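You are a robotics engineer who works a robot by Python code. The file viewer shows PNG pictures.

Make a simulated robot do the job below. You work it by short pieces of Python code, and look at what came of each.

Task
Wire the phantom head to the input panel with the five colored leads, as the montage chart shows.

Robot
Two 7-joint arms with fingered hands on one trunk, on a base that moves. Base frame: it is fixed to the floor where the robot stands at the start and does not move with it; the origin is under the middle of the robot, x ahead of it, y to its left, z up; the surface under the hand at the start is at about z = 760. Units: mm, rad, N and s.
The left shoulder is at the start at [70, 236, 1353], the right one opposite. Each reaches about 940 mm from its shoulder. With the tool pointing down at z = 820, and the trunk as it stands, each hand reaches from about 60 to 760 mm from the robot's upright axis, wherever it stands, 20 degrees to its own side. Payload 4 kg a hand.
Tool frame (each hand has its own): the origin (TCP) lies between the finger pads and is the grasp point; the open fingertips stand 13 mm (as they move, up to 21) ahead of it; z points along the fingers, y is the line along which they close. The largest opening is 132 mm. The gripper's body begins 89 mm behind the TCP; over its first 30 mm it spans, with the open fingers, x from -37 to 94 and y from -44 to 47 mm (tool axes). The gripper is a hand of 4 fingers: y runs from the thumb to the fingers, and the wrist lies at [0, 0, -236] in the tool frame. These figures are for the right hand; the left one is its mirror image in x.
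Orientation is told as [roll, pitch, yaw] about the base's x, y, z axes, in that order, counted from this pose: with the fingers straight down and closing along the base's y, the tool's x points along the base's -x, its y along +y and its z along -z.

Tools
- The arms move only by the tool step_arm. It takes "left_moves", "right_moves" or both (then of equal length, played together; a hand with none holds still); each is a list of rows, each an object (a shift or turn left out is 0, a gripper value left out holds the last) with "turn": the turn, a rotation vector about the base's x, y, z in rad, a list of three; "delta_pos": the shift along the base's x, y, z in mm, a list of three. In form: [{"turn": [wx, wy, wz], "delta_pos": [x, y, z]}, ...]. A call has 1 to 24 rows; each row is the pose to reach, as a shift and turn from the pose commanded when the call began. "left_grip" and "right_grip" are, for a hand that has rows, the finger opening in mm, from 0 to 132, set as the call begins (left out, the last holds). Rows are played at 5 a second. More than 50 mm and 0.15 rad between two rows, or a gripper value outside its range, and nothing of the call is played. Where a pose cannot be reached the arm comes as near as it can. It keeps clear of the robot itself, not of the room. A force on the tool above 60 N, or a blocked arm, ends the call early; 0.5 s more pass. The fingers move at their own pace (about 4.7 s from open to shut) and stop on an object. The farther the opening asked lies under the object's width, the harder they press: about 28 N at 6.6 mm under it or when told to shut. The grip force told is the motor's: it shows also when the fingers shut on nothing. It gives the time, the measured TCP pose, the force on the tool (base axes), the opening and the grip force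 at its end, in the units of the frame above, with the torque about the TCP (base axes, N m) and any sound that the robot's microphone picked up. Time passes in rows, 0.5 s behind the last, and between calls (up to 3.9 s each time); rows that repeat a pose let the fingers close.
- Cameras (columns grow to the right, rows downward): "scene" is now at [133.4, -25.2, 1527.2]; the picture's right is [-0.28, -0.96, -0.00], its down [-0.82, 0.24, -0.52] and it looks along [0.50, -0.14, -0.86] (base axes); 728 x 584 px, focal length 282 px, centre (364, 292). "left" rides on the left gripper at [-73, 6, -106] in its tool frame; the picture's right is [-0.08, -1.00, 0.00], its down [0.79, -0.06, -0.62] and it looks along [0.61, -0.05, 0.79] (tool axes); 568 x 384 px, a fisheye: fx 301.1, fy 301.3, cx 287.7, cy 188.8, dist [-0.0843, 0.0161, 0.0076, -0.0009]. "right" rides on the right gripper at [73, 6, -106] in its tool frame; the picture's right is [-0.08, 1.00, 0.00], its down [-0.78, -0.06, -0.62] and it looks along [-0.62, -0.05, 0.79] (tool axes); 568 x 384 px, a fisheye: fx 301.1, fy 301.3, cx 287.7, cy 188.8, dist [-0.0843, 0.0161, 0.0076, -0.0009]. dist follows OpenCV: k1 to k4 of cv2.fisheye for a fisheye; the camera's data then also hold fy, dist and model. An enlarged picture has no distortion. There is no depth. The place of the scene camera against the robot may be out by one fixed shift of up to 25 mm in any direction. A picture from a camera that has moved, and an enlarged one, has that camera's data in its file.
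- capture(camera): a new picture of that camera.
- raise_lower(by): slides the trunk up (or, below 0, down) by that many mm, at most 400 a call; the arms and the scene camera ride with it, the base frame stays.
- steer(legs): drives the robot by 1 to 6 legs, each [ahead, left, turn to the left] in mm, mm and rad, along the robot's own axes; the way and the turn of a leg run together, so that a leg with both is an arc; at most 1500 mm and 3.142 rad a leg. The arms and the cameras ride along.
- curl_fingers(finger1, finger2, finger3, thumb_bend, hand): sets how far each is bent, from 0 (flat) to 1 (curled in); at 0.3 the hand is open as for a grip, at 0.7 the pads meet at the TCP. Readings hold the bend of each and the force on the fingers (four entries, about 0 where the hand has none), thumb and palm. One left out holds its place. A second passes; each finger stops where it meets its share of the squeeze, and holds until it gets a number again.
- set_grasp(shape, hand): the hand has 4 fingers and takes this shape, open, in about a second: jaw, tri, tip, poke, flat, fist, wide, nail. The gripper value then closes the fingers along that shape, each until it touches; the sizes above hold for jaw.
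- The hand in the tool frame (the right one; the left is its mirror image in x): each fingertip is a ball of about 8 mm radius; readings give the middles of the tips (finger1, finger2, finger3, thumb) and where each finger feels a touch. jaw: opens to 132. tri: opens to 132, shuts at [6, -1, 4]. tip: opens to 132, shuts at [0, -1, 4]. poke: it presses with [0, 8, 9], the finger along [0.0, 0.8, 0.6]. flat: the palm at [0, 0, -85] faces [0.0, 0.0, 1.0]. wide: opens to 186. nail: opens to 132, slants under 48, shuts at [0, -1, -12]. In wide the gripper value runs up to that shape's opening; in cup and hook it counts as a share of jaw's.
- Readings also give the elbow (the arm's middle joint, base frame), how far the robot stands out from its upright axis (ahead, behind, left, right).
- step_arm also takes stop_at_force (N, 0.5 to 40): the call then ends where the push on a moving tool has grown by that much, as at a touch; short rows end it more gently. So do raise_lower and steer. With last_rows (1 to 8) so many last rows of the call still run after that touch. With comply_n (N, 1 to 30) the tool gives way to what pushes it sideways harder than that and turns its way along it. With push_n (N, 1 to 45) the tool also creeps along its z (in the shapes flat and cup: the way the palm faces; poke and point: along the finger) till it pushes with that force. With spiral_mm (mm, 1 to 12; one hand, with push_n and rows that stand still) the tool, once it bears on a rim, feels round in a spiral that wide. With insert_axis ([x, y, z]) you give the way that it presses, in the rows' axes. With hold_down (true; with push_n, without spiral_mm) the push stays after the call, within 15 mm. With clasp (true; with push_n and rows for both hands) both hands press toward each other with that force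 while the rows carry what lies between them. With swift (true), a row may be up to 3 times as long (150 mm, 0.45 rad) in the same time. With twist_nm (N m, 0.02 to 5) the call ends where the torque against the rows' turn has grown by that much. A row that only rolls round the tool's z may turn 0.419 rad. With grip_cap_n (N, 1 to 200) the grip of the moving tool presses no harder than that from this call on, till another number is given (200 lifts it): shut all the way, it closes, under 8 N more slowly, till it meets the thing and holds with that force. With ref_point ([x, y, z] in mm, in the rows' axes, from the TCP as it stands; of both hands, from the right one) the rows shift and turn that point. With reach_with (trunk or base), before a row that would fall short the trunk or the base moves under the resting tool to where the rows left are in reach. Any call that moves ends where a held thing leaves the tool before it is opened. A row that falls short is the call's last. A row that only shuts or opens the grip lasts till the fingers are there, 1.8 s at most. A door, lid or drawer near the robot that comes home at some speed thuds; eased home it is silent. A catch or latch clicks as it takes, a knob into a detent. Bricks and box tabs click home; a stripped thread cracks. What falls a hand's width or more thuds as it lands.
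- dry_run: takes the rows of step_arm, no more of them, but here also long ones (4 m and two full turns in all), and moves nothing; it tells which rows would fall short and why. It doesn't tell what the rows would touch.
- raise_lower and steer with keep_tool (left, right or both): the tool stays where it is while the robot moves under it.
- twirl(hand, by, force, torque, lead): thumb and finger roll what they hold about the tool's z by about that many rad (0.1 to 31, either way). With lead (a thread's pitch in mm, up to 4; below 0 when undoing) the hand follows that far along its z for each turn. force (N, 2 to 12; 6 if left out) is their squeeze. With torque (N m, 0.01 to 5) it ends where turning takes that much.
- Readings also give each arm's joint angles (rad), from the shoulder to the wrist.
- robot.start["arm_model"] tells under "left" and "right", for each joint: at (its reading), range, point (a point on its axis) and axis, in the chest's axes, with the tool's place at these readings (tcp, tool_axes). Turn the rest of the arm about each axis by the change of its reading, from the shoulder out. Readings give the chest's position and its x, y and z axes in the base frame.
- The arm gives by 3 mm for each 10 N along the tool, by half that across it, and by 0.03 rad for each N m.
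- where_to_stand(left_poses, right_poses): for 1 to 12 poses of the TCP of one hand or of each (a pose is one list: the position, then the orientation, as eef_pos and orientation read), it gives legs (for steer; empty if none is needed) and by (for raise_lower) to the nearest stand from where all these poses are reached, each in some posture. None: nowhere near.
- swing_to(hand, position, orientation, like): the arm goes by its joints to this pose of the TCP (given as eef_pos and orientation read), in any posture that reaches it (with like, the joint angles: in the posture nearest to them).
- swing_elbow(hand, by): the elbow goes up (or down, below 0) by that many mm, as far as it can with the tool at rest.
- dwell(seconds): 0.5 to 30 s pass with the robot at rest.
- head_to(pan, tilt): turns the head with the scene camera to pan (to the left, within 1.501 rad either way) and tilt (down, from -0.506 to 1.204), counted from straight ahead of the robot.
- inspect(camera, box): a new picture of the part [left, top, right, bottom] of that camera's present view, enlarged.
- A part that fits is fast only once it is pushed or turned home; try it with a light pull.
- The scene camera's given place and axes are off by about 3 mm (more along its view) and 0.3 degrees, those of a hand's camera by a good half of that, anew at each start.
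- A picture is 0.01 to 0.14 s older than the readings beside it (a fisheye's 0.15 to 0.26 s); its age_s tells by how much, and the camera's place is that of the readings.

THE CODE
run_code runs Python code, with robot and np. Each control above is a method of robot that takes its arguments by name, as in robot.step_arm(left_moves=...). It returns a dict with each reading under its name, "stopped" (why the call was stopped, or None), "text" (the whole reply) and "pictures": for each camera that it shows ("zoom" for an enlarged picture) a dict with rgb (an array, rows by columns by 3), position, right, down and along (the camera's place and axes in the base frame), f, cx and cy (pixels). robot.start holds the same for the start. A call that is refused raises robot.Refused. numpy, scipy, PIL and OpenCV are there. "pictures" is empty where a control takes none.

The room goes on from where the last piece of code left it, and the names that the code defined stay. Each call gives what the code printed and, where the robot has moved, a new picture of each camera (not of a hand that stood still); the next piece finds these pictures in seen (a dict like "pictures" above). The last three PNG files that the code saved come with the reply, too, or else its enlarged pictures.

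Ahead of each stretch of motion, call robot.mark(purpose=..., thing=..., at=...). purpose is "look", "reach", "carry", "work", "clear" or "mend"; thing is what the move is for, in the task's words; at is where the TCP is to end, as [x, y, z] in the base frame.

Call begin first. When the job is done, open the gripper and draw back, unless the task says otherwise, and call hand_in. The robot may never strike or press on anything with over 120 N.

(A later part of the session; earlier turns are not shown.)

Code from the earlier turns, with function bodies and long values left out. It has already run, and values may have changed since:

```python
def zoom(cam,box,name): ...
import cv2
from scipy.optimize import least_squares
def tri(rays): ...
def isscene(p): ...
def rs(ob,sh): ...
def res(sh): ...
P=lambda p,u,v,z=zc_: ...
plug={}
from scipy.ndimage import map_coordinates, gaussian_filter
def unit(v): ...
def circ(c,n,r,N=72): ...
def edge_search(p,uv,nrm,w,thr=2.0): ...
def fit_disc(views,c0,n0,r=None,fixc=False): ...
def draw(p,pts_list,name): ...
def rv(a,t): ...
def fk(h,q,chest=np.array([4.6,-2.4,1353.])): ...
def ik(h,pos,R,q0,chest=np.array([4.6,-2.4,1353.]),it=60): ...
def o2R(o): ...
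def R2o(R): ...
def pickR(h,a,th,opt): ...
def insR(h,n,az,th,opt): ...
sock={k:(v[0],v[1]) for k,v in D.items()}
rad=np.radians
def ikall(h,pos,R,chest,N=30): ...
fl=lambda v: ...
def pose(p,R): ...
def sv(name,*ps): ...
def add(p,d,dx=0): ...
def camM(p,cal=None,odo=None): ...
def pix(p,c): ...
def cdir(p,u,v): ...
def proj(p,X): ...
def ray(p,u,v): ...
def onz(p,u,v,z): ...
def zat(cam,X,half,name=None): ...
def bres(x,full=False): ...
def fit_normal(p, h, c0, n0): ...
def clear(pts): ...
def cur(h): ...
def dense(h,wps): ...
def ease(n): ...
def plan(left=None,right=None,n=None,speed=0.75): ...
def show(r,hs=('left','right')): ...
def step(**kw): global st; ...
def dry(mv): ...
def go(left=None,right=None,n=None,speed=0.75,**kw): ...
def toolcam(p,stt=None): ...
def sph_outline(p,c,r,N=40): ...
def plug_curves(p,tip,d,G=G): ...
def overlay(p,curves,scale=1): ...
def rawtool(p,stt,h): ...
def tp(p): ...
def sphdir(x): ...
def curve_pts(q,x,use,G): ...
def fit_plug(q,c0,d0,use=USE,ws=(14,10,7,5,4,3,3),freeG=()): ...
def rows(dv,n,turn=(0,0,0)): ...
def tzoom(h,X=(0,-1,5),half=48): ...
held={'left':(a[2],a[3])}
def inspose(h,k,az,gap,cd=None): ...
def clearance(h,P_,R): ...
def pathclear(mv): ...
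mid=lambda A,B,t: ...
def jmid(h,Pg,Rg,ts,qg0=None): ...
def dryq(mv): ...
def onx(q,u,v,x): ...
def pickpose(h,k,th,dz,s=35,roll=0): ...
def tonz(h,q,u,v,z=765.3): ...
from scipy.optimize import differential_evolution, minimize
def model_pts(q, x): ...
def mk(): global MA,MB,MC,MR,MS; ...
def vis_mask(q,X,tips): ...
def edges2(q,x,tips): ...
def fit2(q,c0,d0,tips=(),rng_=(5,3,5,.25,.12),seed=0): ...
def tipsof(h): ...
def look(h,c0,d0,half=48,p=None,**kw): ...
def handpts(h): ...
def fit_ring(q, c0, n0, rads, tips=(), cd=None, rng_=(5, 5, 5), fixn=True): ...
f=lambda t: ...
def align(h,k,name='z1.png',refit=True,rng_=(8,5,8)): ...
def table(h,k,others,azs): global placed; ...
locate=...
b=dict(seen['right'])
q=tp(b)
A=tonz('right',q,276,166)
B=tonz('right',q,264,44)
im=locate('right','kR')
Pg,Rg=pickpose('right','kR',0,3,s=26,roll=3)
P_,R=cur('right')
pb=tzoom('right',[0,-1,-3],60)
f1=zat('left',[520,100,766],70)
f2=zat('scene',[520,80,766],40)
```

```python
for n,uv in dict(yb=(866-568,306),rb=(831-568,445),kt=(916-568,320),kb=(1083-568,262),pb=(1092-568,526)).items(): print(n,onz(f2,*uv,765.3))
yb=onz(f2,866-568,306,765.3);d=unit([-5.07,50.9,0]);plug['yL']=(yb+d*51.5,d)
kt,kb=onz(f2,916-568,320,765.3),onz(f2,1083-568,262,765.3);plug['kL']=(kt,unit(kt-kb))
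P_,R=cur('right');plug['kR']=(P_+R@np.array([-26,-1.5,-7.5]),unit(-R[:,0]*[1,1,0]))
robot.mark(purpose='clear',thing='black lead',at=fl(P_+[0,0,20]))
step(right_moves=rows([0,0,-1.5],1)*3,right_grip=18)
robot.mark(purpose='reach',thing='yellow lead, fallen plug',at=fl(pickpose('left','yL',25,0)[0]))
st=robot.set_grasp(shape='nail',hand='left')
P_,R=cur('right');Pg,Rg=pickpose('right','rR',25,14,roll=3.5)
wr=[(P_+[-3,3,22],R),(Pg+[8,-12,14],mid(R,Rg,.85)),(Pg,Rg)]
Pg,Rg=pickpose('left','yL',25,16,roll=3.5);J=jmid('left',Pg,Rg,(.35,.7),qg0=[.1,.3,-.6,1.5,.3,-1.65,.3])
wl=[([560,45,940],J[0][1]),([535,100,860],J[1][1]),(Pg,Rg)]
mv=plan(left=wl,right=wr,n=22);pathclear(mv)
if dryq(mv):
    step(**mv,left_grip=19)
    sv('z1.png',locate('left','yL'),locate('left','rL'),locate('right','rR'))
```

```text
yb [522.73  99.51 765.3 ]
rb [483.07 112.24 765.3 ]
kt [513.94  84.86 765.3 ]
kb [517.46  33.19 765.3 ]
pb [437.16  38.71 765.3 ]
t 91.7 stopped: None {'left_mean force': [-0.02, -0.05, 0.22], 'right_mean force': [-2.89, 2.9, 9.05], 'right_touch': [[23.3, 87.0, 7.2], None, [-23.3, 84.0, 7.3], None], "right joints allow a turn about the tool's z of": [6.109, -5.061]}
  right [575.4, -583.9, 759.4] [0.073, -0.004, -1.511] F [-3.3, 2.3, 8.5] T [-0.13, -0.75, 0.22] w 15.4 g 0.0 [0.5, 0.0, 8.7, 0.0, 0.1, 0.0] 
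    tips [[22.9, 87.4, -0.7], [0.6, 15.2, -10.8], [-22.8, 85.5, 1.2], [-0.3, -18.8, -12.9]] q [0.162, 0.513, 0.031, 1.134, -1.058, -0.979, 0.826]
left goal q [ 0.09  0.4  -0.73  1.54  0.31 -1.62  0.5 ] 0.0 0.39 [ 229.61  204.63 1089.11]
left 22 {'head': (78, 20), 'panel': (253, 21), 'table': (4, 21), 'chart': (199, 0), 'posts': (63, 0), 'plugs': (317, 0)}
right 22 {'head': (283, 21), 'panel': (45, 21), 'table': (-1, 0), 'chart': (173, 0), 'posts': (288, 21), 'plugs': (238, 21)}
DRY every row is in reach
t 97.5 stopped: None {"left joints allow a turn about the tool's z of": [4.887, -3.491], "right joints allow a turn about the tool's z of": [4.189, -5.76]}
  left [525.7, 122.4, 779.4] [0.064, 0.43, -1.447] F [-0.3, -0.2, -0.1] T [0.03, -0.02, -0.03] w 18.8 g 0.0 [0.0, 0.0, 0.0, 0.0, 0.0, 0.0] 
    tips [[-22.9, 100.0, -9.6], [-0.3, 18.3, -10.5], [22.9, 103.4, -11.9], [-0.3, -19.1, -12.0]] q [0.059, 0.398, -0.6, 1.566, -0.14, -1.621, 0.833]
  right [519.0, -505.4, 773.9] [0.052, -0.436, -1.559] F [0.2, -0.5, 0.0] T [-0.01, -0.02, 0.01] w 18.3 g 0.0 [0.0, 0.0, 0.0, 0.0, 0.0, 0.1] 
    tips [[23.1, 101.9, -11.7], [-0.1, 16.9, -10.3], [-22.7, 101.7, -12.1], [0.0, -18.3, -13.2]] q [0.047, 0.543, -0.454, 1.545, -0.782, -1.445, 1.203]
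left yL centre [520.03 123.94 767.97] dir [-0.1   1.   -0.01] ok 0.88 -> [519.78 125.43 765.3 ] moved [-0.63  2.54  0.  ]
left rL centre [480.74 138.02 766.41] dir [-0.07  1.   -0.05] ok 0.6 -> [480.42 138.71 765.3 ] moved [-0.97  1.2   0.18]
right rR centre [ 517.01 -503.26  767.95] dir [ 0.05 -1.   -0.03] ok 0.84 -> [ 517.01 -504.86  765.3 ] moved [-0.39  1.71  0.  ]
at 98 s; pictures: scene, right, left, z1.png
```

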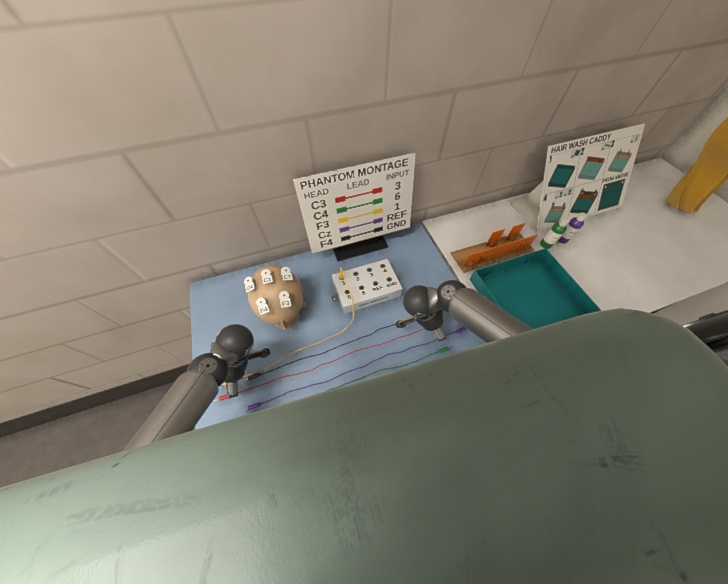

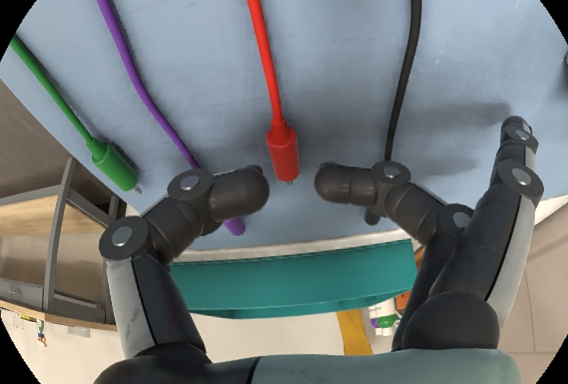

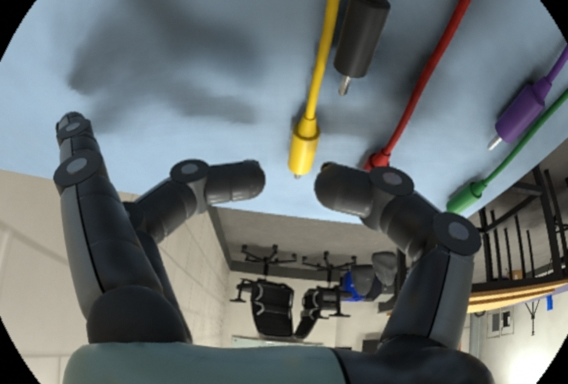

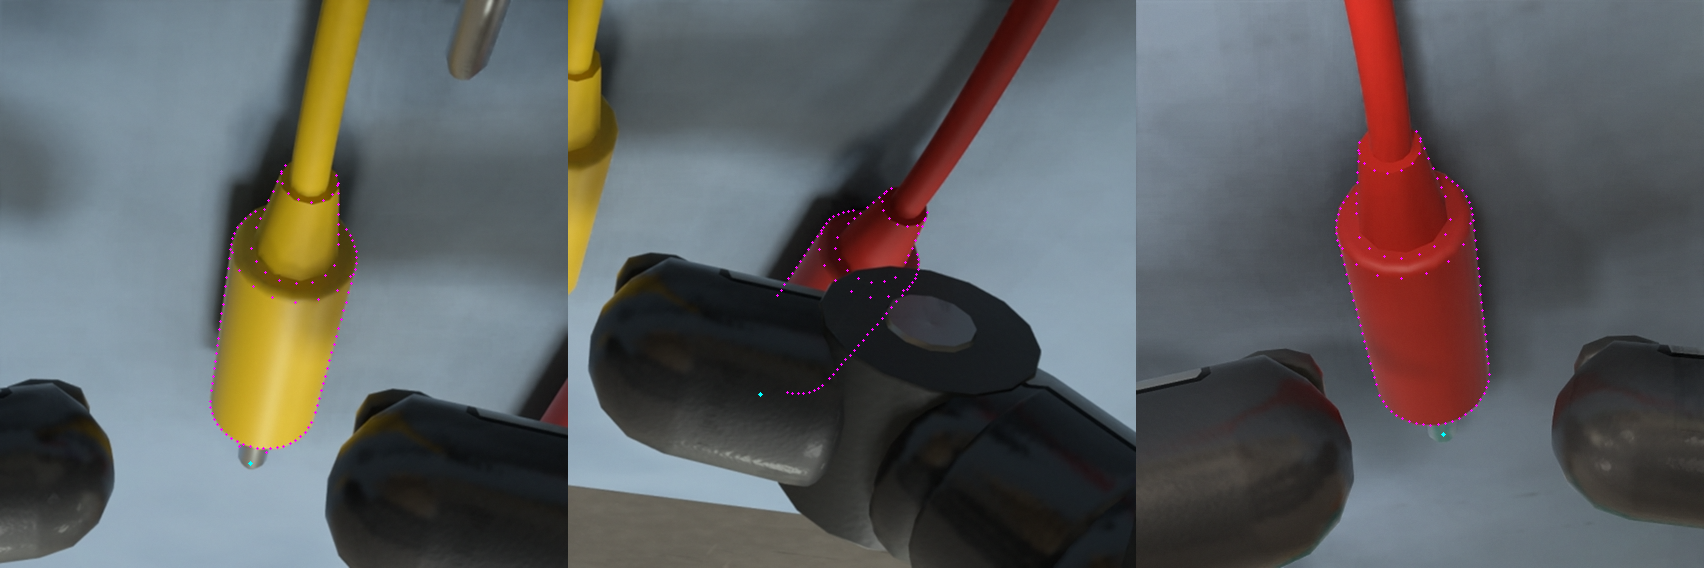

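```python
pts=[(-1,0,-4),(-1.3,0,-8),(-1.3,0,-11),(-.5,0,-12.5),(2,0,-13),(5,0,-13.8),(8,0,-15),(11,0,-16.5),(11.5,0,-18),(11.5,0,-19),(11.5,0,-20),(11.5,0,-21),(11.5,0,-22),(11.5,0,-23)]
step(left_moves=[{'delta_pos':fl(p)} for p in pts],stop_at_force=3.5)
dL=np.array([np.cos(rad(25)),0,np.sin(rad(25))])
a=look('left',[4.5,-4,-3.5],dL,half=70,rng_=(6,5,6,.15,.25));sv('z1.png',a[1])
```

```text
t 100.1 stopped: stopped in row 11 (left hand): the force on the tool changed by as much as was asked; the commanded pose now lies on the row's line, as far along as the tool got {'left_touch': [[-26.2, 100.8, -4.6], None, None, [-4.4, -18.2, -3.9]], "left joints allow a turn about the tool's z of": [5.934, -3.84], 'stopped in row 11 (left hand)': "the force on the tool changed by as much as was asked; the commanded pose now lies on the row's line, as far along as the tool got"}
  left [535.9, 122.7, 761.1] [0.068, 0.43, -1.445] F [-0.7, 0.0, 2.3] T [-0.03, -0.07, 0.0] w 19.2 g 0.1 [0.7, 0.0, 0.0, 0.0, 0.8, 0.0] 
    tips [[-23.0, 100.9, -11.1], [-0.3, 18.3, -10.5], [22.9, 103.4, -11.9], [-0.3, -19.1, -12.0]] q [0.099, 0.382, -0.625, 1.473, -0.133, -1.566, 0.836]
left plug c [ 5.89 -5.07 -4.18] d [0.909, -0.03, 0.416] theta 24.6 s 36.7 h 4.6 ok 0.85
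at 100 s; pictures: scene, left, z1.png
```

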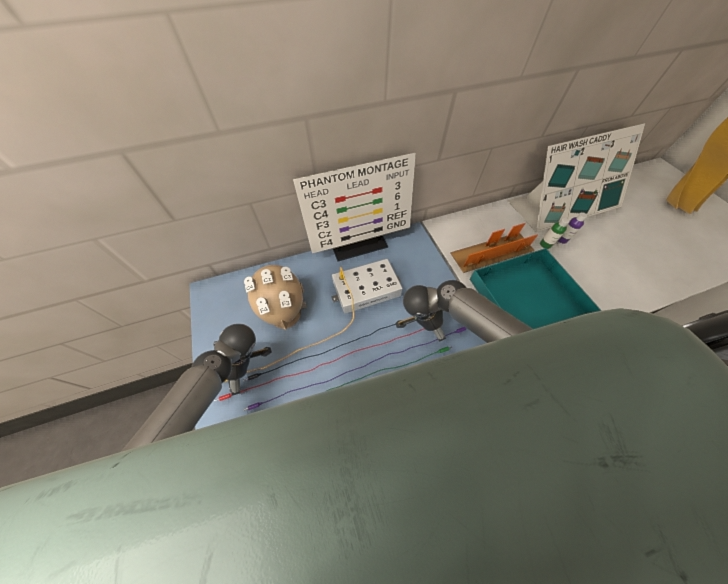

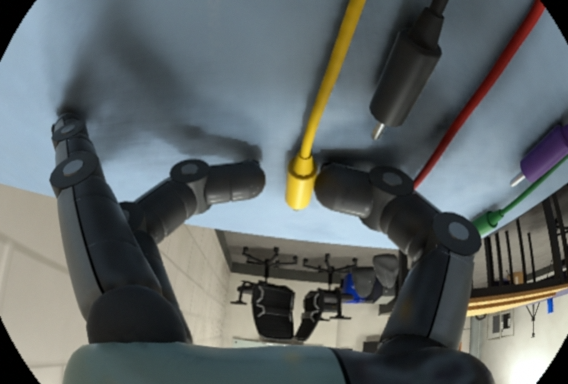

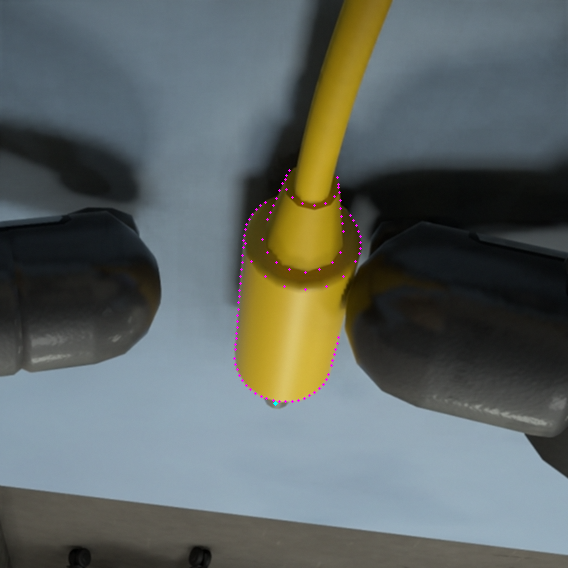

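```python
step(left_moves=rows([0,.5,-1.0],1)*2,left_grip=0,grip_cap_n=14)
a=look('left',[5.5,-1.5,-4],dL)
robot.mark(purpose='carry',thing='yellow lead, plug for F3',at=fl(sock['F3'][0]+sock['F3'][1]*18))
step(left_moves=[{'delta_pos':[0,-y,z]} for y,z in ((0,5),(1,13),(3,22),(4,28))],left_grip=0,grip_cap_n=14)
a2=look('left',a[2],a[3]);sv('z1.png',a[1],a2[1])
```

```text
t 101.0 stopped: None {'left_touch': [[-25.8, 101.4, -4.8], [-1.5, 4.5, -8.8], None, [-3.0, -10.2, -7.2]], "left joints allow a turn about the tool's z of": [5.934, -3.84]}
  left [535.8, 122.4, 760.8] [0.068, 0.428, -1.443] F [-1.1, -0.2, 3.4] T [-0.06, -0.03, 0.01] w 6.6 g 10.0 [1.1, 2.6, 0.0, 0.0, 3.7, 0.0] 
    tips [[-23.0, 100.9, -11.1], [-0.1, 10.4, -9.5], [22.9, 103.4, -11.9], [-0.5, -13.9, -12.4]] q [0.099, 0.382, -0.627, 1.471, -0.133, -1.564, 0.836]
left plug c [ 6.66 -0.98 -3.42] d [0.917, -0.014, 0.398] theta 23.5 s 37.5 h 5.2 ok 0.74
t 102.3 stopped: None {'left_touch': [None, [1.9, 5.5, -8.4], None, [1.3, -6.6, -7.4]], "left joints allow a turn about the tool's z of": [4.887, -3.491]}
  left [534.7, 119.5, 787.1] [0.064, 0.431, -1.447] F [0.0, -0.3, -0.5] T [0.02, -0.02, -0.04] w 5.8 g 5.8 [0.0, 5.2, 0.1, 0.1, 5.1, 0.0] 
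    tips [[-23.0, 81.0, 3.1], [0.1, 10.6, -10.8], [23.3, 85.3, 1.0], [0.1, -13.0, -13.1]] q [0.079, 0.386, -0.586, 1.564, -0.141, -1.641, 0.813]
left plug c [ 5.47 -1.46 -5.15] d [0.911, -0.019, 0.411] theta 24.3 s 35.8 h 4.0 ok 0.75
at 102 s; pictures: scene, left, z1.png
```

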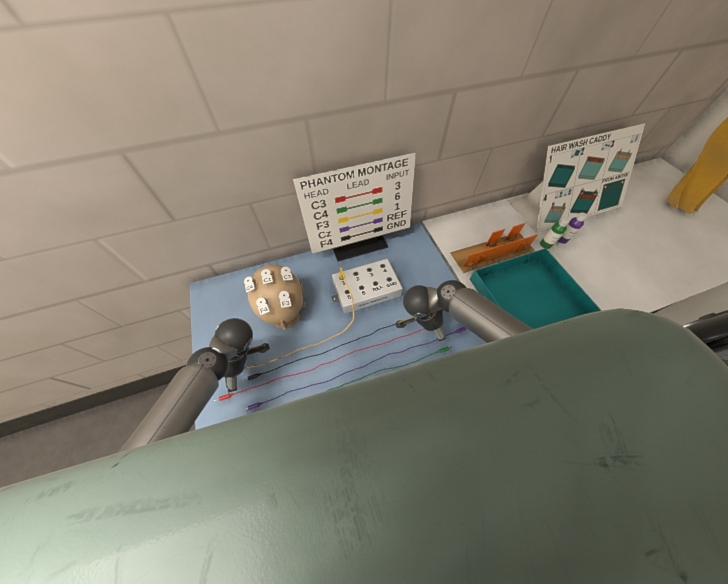

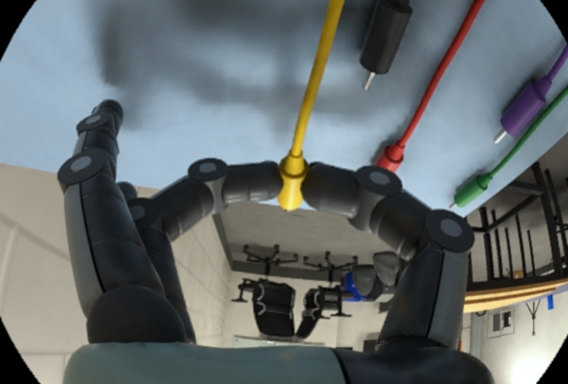

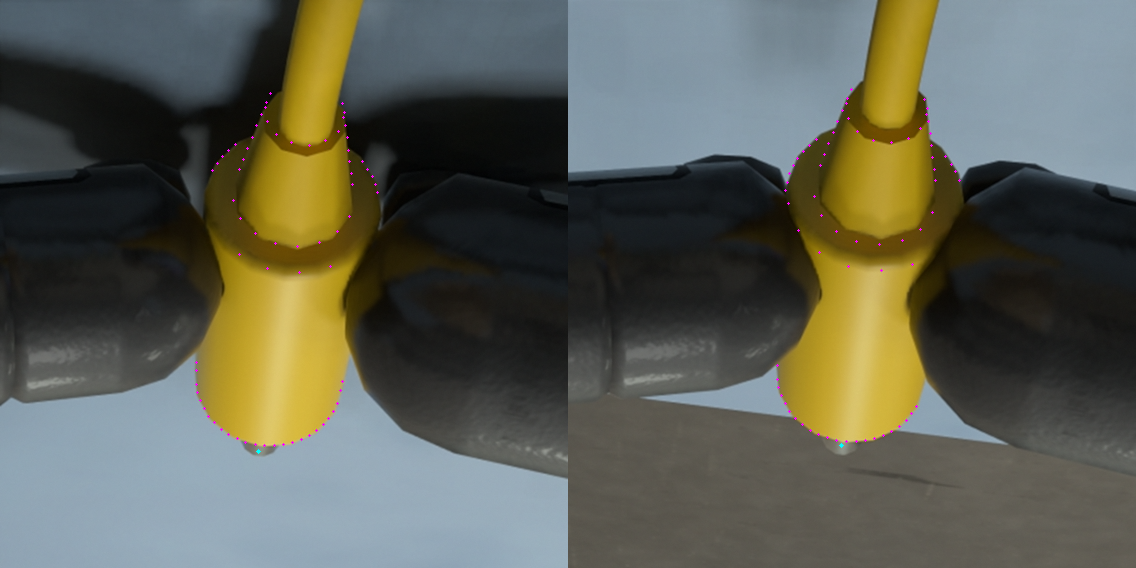

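```python
held['left']=((a[2]+a2[2])/2,unit(a[3]+a2[3]));CL0=np.array([5.5,-1.5,-4.5]);pa=tzoom('left',CL0)
az=-38
Pg,Rg=inspose('left','F3',az,6);J=jmid('left',Pg,Rg,(.2,.5));print([j[1][:,2] for j in J])
wl=[([540,80,835],J[0][1]),([552,25,915],J[1][1])]
mv=plan(left=wl,n=17);pathclear(mv)
if dryq(mv):
    step(**mv)
    pb=tzoom('left',CL0);sv('z1.png',pa,pb)
```

```text
left goal q [-0.21  0.38 -0.49  1.85 -0.04 -0.13  1.36] 0.0 0.66 [ 137.21  203.67 1086.61]
[array([ 0.24,  0.2 , -0.95]), array([ 0.55, -0.14, -0.82])]
left 17 {'head': (54, 10), 'panel': (249, 1), 'table': (17, 0), 'chart': (210, 7), 'posts': (54, 14), 'plugs': (310, 2)}
DRY every row is in reach
t 106.0 stopped: None {'left_touch': [None, [0.7, 4.5, -7.8], None, [0.8, -6.6, -8.1]], "left joints allow a turn about the tool's z of": [5.585, -0.698]}
  left [552.0, 24.5, 914.9] [0.524, -0.312, -1.326] F [0.4, -0.1, -0.2] T [-0.02, -0.02, 0.01] w 5.8 g 6.1 [0.1, 5.1, 0.1, 0.0, 5.1, 0.1] 
    tips [[-22.8, 78.7, 4.5], [0.1, 10.6, -10.8], [22.7, 79.2, 2.6], [0.1, -13.0, -13.1]] q [-0.4, 0.171, -0.103, 2.152, -0.316, -1.108, 0.857]
at 106 s; pictures: scene, left, z1.png
```

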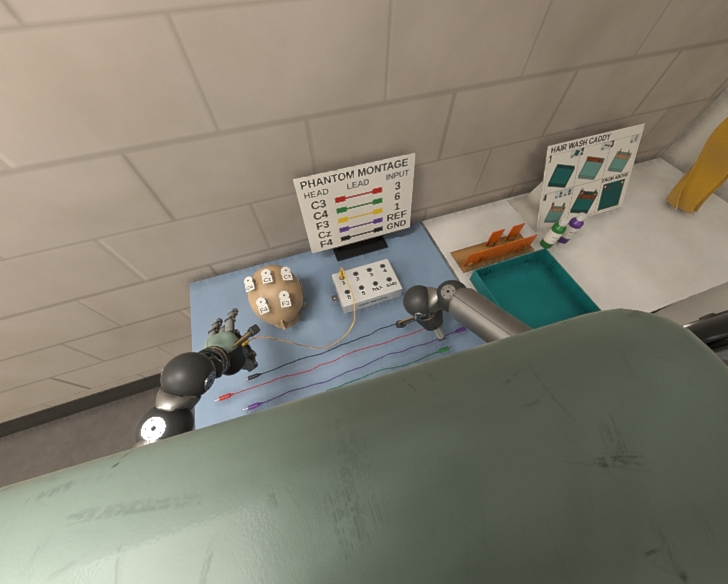

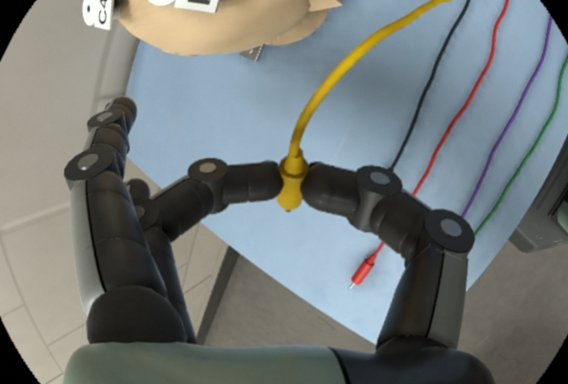

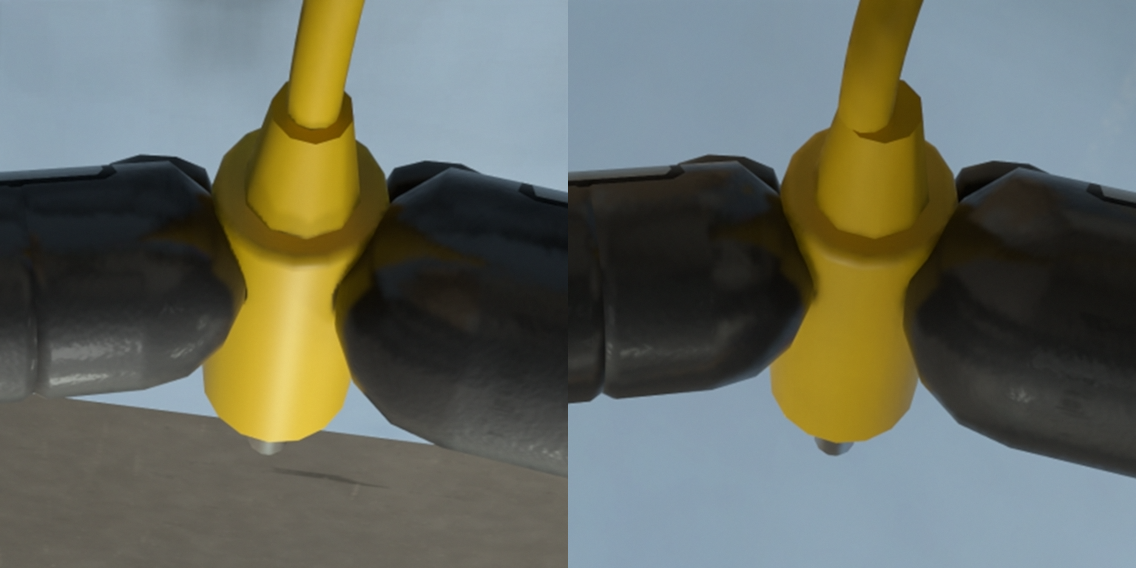

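```python
Pg,Rg=inspose('left','F3',az,6);J=jmid('left',Pg,Rg,(.6,))
wl=[([580,-45,985],J[0][1]),inspose('left','F3',az,22),(Pg,Rg)]
mv=plan(left=wl,n=18);pathclear(mv)
if dryq(mv):
    step(**mv)
    al=align('left','F3');sv('z2.png',zat('scene',sock['F3'][0],20))
```

```text
left goal q [-0.21  0.38 -0.49  1.85 -0.04 -0.13  1.36] 0.0 0.66 [ 137.21  203.67 1086.61]
left 18 {'head': (42, 17), 'panel': (195, 17), 'table': (148, 0), 'chart': (155, 17), 'posts': (28, 17), 'plugs': (226, 17)}
DRY every row is in reach
t 109.9 stopped: None {'left_touch': [None, [0.6, 5.0, -8.0], None, [0.6, -6.8, -8.3]], "left joints allow a turn about the tool's z of": [4.712, -0.698]}
  left [637.6, -104.9, 978.3] [1.108, -1.092, -1.717] F [-1.1, -0.2, 0.2] T [-0.04, 0.01, 0.02] w 5.8 g 5.8 [0.0, 5.2, 0.0, 0.0, 5.2, 0.0] 
    tips [[-22.8, 78.7, 4.5], [0.1, 10.6, -10.8], [22.7, 79.2, 2.6], [0.1, -13.0, -13.1]] q [-0.33, -0.016, -0.066, 1.848, -0.49, -0.178, 1.077]
left plug c [ 5.41 -1.43 -5.22] d [0.912, -0.013, 0.411] theta 24.3 s 35.7 h 4.0 ok 0.73
left F3 lateral [-4.33  4.02 -0.98] gap 5.8 tilt [0.0, 0.007, 0.002] inliers 50 77 socket seen at [-3.18  3.11  0.1 ]
at 110 s; pictures: scene, left, z1.png, z2.png
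```

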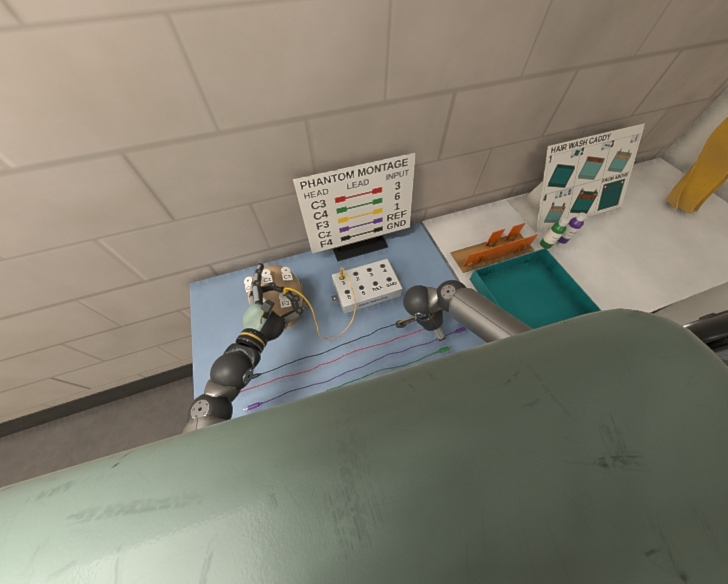

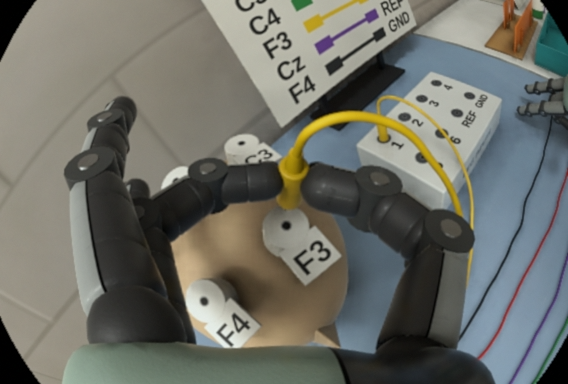

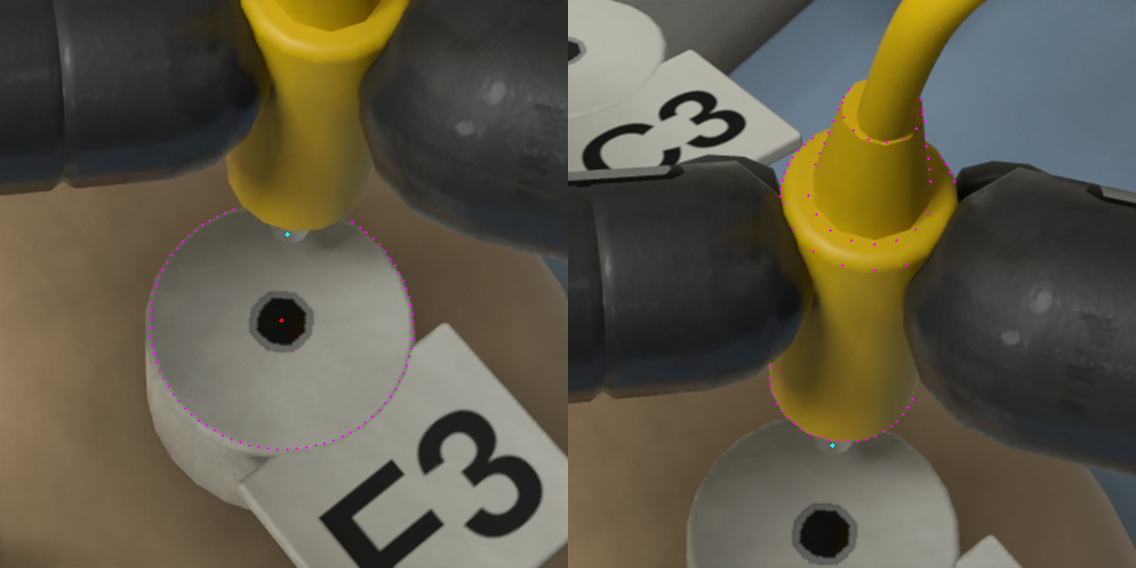

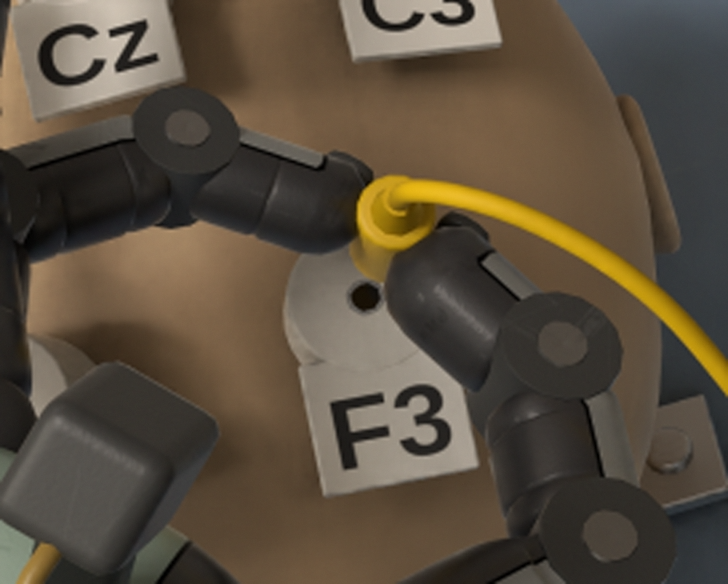

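```python
zs=zat('scene',sock['F3'][0],20);p,n=sock['F3'];lat,gap,ax=al;P_,R=cur('left')
ov=unit(R@(held['left'][0]-camM(tp(pa))[0]))
for dd in (0,1,2):
    sh=p-lat+n*gap-R@held['left'][1]*42+ov*dd
    print(dd,proj(zs,sh)[0]-proj(zs,p)[0],'obs',np.array([395,212.5])-[365,297])
def nudge(h,k,al,gap_to=2.):
    lat,gap,ax=al;n=sock[k][1];dz=gap-gap_to
    step(**{h+'_moves':[{'delta_pos':fl(lat*.5-n*dz*.3)},{'delta_pos':fl(lat*.9-n*dz*.7)},{'delta_pos':fl(lat-n*dz)}]})
robot.mark(purpose='carry',thing='yellow lead, plug for F3',at=fl(P_+lat-n*(gap+14.5)))
nudge('left','F3',al,2.5)
al=align('left','F3');zs=zat('scene',sock['F3'][0],20,'z2.png')
```

```text
0 [ 31.17 -89.21] obs [ 30.  -84.5]
1 [ 32.82 -90.56] obs [ 30.  -84.5]
2 [ 34.48 -91.9 ] obs [ 30.  -84.5]
t 110.8 stopped: None {'left_touch': [None, [0.7, 4.9, -7.7], None, [0.5, -6.6, -7.6]], "left joints allow a turn about the tool's z of": [4.712, -0.873]}
  left [635.0, -100.3, 971.0] [1.101, -1.099, -1.711] F [0.8, 0.8, -0.4] T [0.01, 0.02, -0.02] w 5.8 g 6.3 [0.0, 5.3, 0.0, 0.1, 5.2, 0.0] 
    tips [[-22.8, 78.7, 4.5], [0.1, 10.6, -10.8], [22.7, 79.2, 2.6], [0.1, -13.0, -13.1]] q [-0.337, -0.007, -0.058, 1.84, -0.499, -0.159, 1.087]
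left plug c [ 5.41 -1.43 -5.24] d [0.911, -0.013, 0.412] theta 24.3 s 35.7 h 3.9 ok 0.8
left F3 lateral [  9.24 -11.14   1.54] gap -2.4 tilt [0.007, 0.005, 0.004] inliers 0 0 socket seen at [ 4.35 -9.24  2.8 ]
at 111 s; pictures: scene, left, z1.png, z2.png
```

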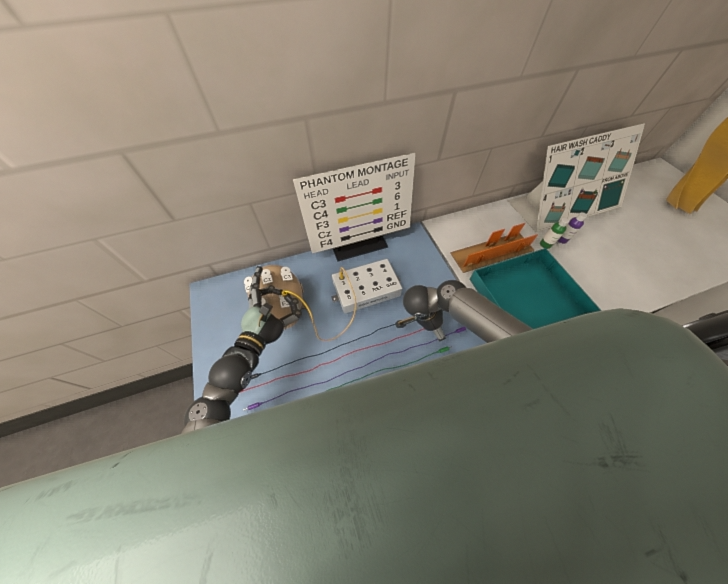

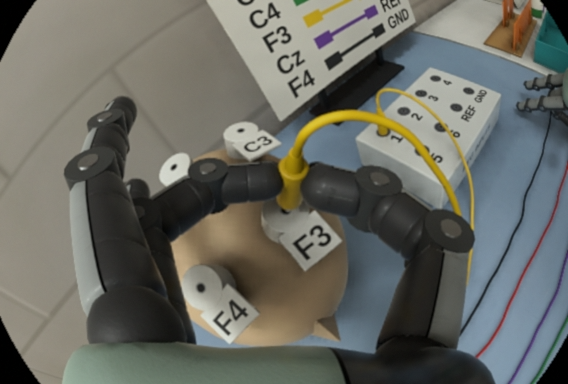

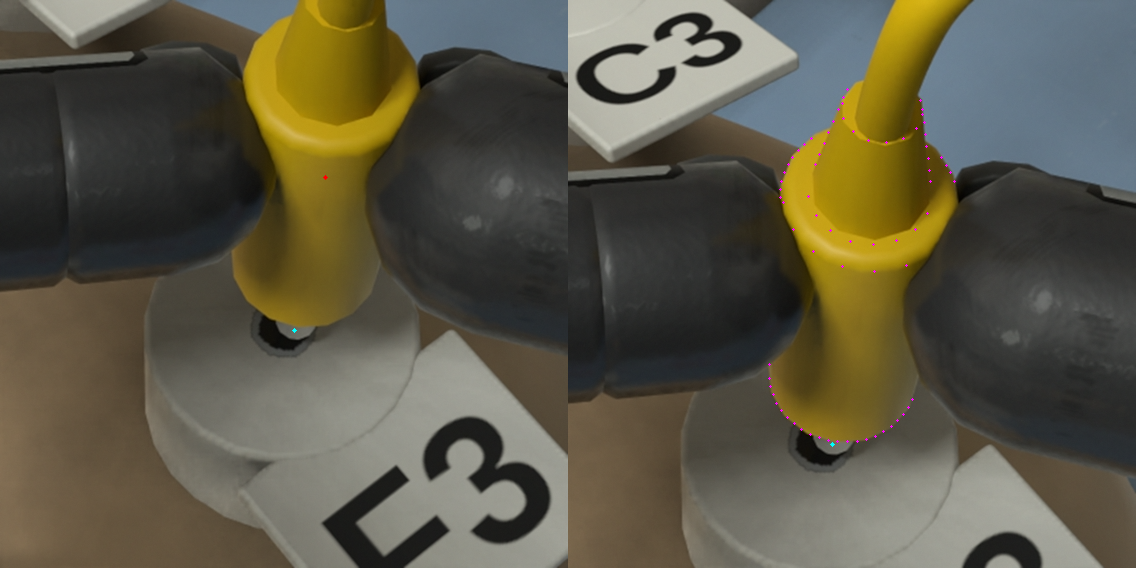

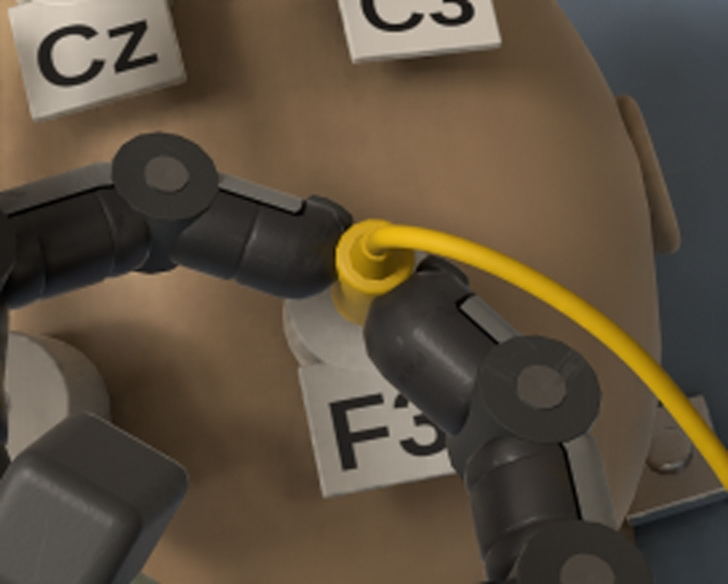

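```python
import inspect as _i
def fit_ring(q,c0,n0,rads,tips=(),cd=None,rng_=(5,5,5)):
    q['_oM']=camM(q);o,M=q['_oM'];a=unit(np.cross(n0,[0,1,0]));b=np.cross(n0,a)
    occ=list(tips)
    if cd is not None: occ+=[(cd[0]+cd[1]*s_,5.6) for s_ in np.arange(-14,12.1,2)]+[(cd[0]+cd[1]*s_,1.3) for s_ in np.arange(15,28,1.5)]
    E=[];T=[]
    for r in rads:
        t=np.linspace(0,2*np.pi,90 if r>5 else 24,endpoint=False);E.append(r*(np.outer(np.cos(t),a)+np.outer(np.sin(t),b)));T.append(-np.outer(np.sin(t),a)+np.outer(np.cos(t),b))
    E=np.vstack(E);T=np.vstack(T)
    def ed(c):
        X=c+E;uv=pix(q,(X-o)@M);t=pix(q,(X+T*.05-o)@M)-uv;n=np.stack([t[:,1],-t[:,0]],1);n/=np.linalg.norm(n,axis=1)[:,None]
        return uv,n,vis_mask(q,X,occ)
    im=np.sqrt(q['rgb'].astype(float)+4)*16
    gx=gaussian_filter(im,(2,2,0),order=(0,1,0));gy=gaussian_filter(im,(2,2,0),order=(1,0,0))
    Jxx,Jxy,Jyy=(gx*gx).sum(2),(gx*gy).sum(2),(gy*gy).sum(2);m=Jxx+Jyy;k=(np.sqrt(m)/(np.sqrt(m)+1.5))/(m+1e-6)
    A_,B_=gaussian_filter((Jxx-Jyy)*k,2),gaussian_filter(2*Jxy*k,2)
    def score(c):
        uv,n,v=ed(c);co=[uv[:,1],uv[:,0]]
        s_=map_coordinates(A_,co,order=1)*(n[:,0]**2-n[:,1]**2)+map_coordinates(B_,co,order=1)*2*n[:,0]*n[:,1]
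        return -np.where(v,s_,.15).mean()
    r_=np.array(rng_);c=differential_evolution(score,list(zip(c0-r_,c0+r_)),seed=0,popsize=40,maxiter=50,tol=1e-3,polish=False).x
    for w in (3,2.5):
        uv,n,v=ed(c);e,ok=edge_search(q,uv,n,w,.7);ok&=v
        r2=least_squares(lambda c:((ed(c)[0]-e)*n).sum(1)[ok],c,loss='cauchy',f_scale=1.);c=r2.x
    uv,n,v=ed(c);im=q['rgb'].copy()
    for (u_,v_) in uv[v]:cv2.circle(im,(int(round(u_)),int(round(v_))),1,(255,0,255),-1)
    u_,v_=proj(q,c)[0];cv2.circle(im,(int(round(u_)),int(round(v_))),2,(255,0,0),-1)
    return c,(np.abs(r2.fun)<1.5).sum(),v.sum(),{'rgb':im}
al=align('left','F3',refit=False)
lat,gap,ax=al;P_,R=cur('left');sh=p-lat+n*gap-R@held['left'][1]*42;print(proj(zs,sh)[0]-proj(zs,p)[0],'obs',np.array([374,257])-[364,297])
```

```text
left F3 lateral [-0.11  1.59  0.3 ] gap -2.7 tilt [0.007, 0.005, 0.004] inliers 36 53 socket seen at [-5.09  3.45  1.77]
[ 17.31 -48.09] obs [ 10 -40]
at 111 s; pictures: z1.png
```

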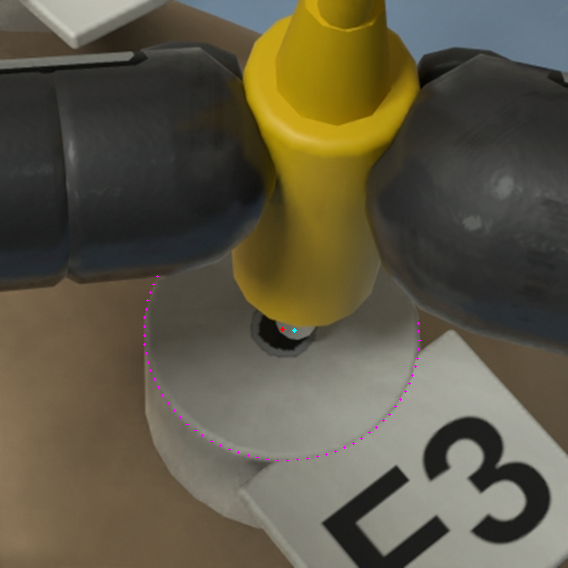

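```python
def align(h,k,others=(),name='z1.png',refit=True,rng_=(7,6,7)):
    P_,R=cur(h);p,n=sock[k];ims=[]
    if refit:
        b=look(h,*held[h]);ims.append(b[1])
        o,_=camM(tp(b[0]));c0,d0=held[h];c1,d1=b[2],b[3]
        if np.linalg.norm(np.cross(unit(c1-o),c0-o))<.4 and np.linalg.norm(c1-c0)<4 and d0@d1>.999: held[h]=((c0+c1)/2,unit(d0+d1))
        else: held[h]=(c1,d1);print('  plug pose changed')
    tipt=held[h][0]+held[h][1]*28.5;rads=[9.03,2.85] if n[2]>.9999 else [12.1,2.85]
    c_t=R.T@(p-P_);pz=tzoom(h,c_t,48);o,_=camM(tp(pz))
    c,n_,v_,im=fit_ring(tp(pz),c_t,R.T@n,rads,tipsof(h),held[h],rng_=rng_)
    u0=unit(c-o);L0=np.linalg.norm(c-o);Ls=[L0];Ws=[1/(.8 if n[2]>.9999 else 2.)**2];oi=[]
    for k2 in others:
        dv=R.T@(sock[k2][0]-p);p2=tzoom(h,c+dv,44)
        c2,n2,v2,im2=fit_ring(tp(p2),c+dv,R.T@sock[k2][1],rads,tipsof(h),held[h],rng_=(4,3,4));oi.append(cv2.resize(im2['rgb'],(284,284)))
        if n2>45:
            u2=unit(c2-o);f=lambda L:np.arccos(u0@unit(u0*L[0]+dv))-np.arccos(u0@u2);Ls.append(least_squares(lambda L:f(L)*1000,[L0]).x[0]);Ws.append(1.)
    L=np.average(Ls,weights=Ws);c=o+u0*L
    off=R@(c-tipt);gap=-off@n;lat=off+n*gap;ax=np.cross(R@held[h][1],-n)
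    u_,v2=proj(tp(pz),tipt)[0];cv2.circle(im['rgb'],(int(u_),int(v2)),2,(0,255,255),-1)
    print(h,k,'lateral',lat,'gap %.1f'%gap,'tilt',np.round(ax,3).tolist(),'inliers',n_,v_,'depths',np.array(Ls),'socket seen at',P_+R@c-p)
    if oi: ims.append({'rgb':np.vstack(oi[:2])})
    sv(name,im,*ims);return lat,gap,ax
al=align('left','F3',('F4','C3','Cz'),refit=False)
```

```text
left F3 lateral [ 1.37 -0.01  0.58] gap 2.1 tilt [0.007, 0.005, 0.004] inliers 48 67 depths [152.36 155.44 156.47 156.53] socket seen at [-1.8   2.76 -2.2 ]
at 111 s; pictures: z1.png
```

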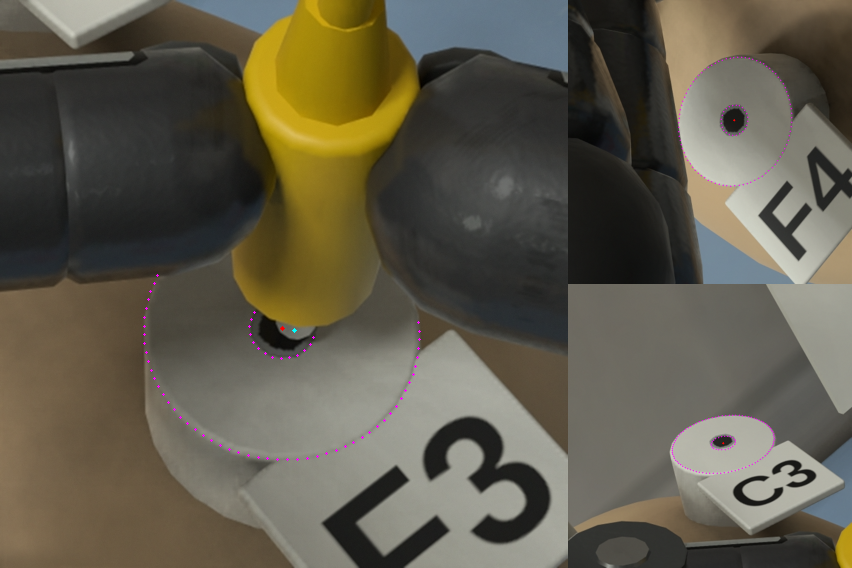

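```python
def enter(h,k,al,depth=12.5):
    lat,gap,ax=al;n=sock[k][1];T=gap+depth;m=int(np.ceil(T/1.5))
    mv=[{'delta_pos':fl(lat)}]+[{'delta_pos':fl(lat-n*T*(i+1)/m)} for i in range(m)]
    step(**{h+'_moves':mv},stop_at_force=4)
robot.mark(purpose='work',thing='yellow lead, plug into F3',at=fl(cur('left')[0]-sock['F3'][1]*16.5))
enter('left','F3',al)
al=align('left','F3',('F4','C3','Cz'))
```

```text
t 113.6 stopped: stopped in row 11 (left hand): the force on the tool changed by as much as was asked; the commanded pose now lies on the row's line, as far along as the tool got {'left_touch': [None, [3.2, 4.9, -6.0], None, [3.9, -7.1, -6.5]], "left joints allow a turn about the tool's z of": [4.712, -0.873], 'stopped in row 11 (left hand)': "the force on the tool changed by as much as was asked; the commanded pose now lies on the row's line, as far along as the tool got"}
  left [639.4, -97.7, 963.8] [1.098, -1.097, -1.707] F [0.1, 0.1, -0.4] T [0.05, 0.0, 0.01] w 5.5 g 14.0 [0.0, 11.4, 0.0, 0.0, 10.9, 0.0] 
    tips [[-22.8, 78.7, 4.5], [0.1, 10.6, -10.8], [23.4, 78.3, 4.0], [0.1, -13.0, -13.1]] q [-0.319, -0.003, -0.056, 1.803, -0.497, -0.141, 1.082]
left plug c [ 4.82 -1.47 -5.67] d [0.915, -0.006, 0.403] theta 23.8 s 35.0 h 3.8 ok 0.7
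left F3 lateral [0.25 0.12 0.13] gap -7.7 tilt [-0.001, 0.004, 0.001] inliers 31 43 depths [145.34 145.9  146.08 146.48] socket seen at [-2.65  3.8  -0.64]
at 114 s; pictures: scene, left, z1.png
```

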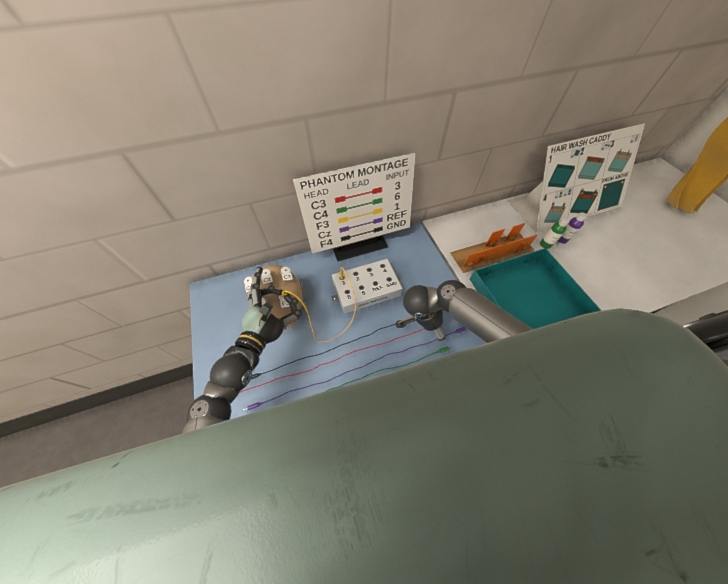

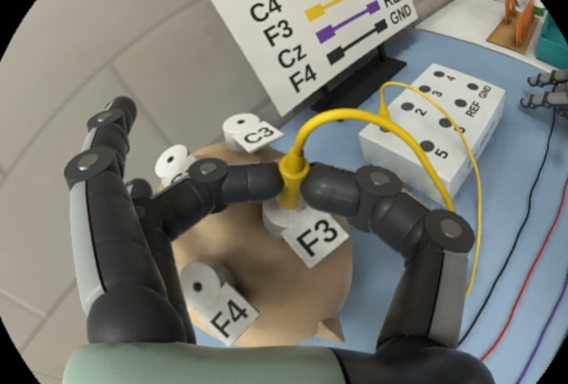

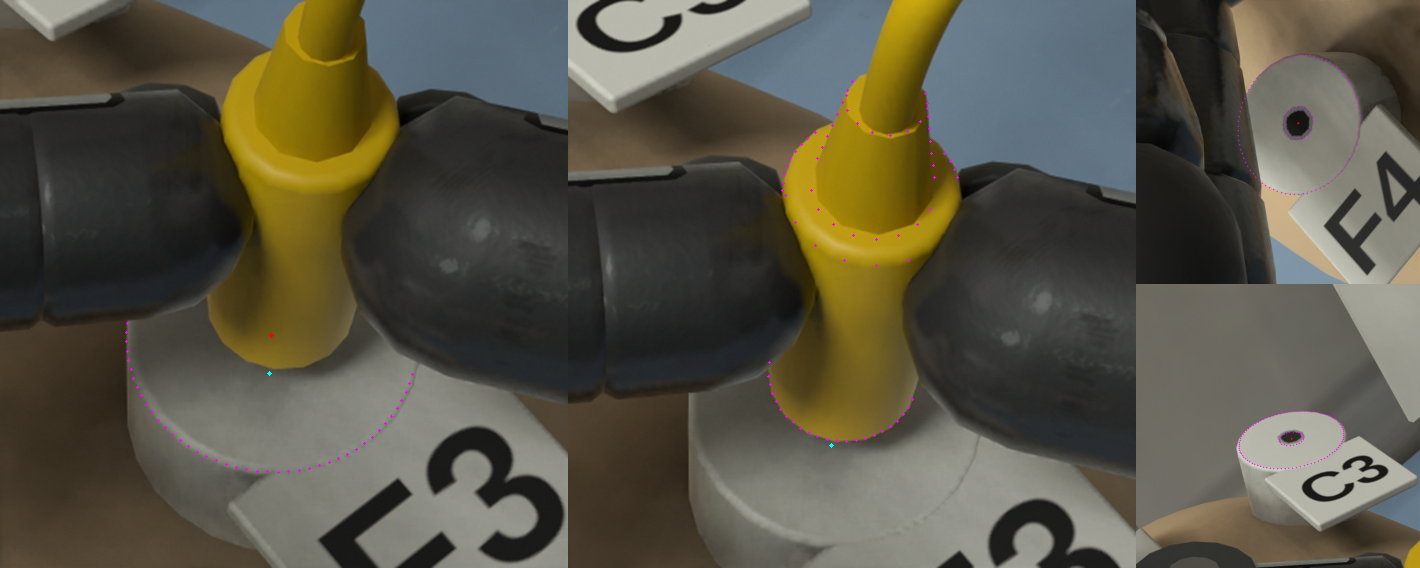

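```python
def home(h,k,T=14,F=17,lat=(0,0,0)):
    n=sock[k][1];m=int(T/1.15)
    step(**{h+'_moves':[{'delta_pos':fl(np.array(lat)-n*T*(i+1)/m)} for i in range(m)],h+'_grip':0},stop_at_force=F,grip_cap_n=22)
    print('axial force',np.array(st[h+'_force'])@n)
home('left','F3')
al=align('left','F3',('F4','C3','Cz'))
```

```text
t 116.2 stopped: None {'left_touch': [None, [3.8, 5.8, -4.9], None, [4.5, -7.0, -5.7]], "left joints allow a turn about the tool's z of": [4.712, -0.873], 'heard': 'snap'}
  left [641.2, -97.2, 959.0] [1.119, -1.101, -1.729] F [-6.7, 0.6, 12.6] T [0.09, 0.08, 0.06] w 5.4 g 22.4 [0.0, 20.5, 0.1, 0.0, 18.7, 0.0] 
    tips [[-22.8, 78.7, 4.5], [0.1, 10.6, -10.8], [23.4, 78.3, 4.0], [0.1, -13.0, -13.1]] q [-0.302, 0.002, -0.054, 1.766, -0.501, -0.113, 1.075]
axial force 13.83263511793297
left plug c [ 6.27 -1.47 -3.53] d [0.928, -0.002, 0.374] theta 21.9 s 37.0 h 5.5 ok 0.77
left F3 lateral [ 7.44 -3.43  2.43] gap -9.4 tilt [-0.008, 0.002, -0.003] inliers 13 24 depths [146.31 138.88 159.37 149.49] socket seen at [ 6.45  0.42 -2.32]
at 116 s; pictures: scene, left, z1.png
```

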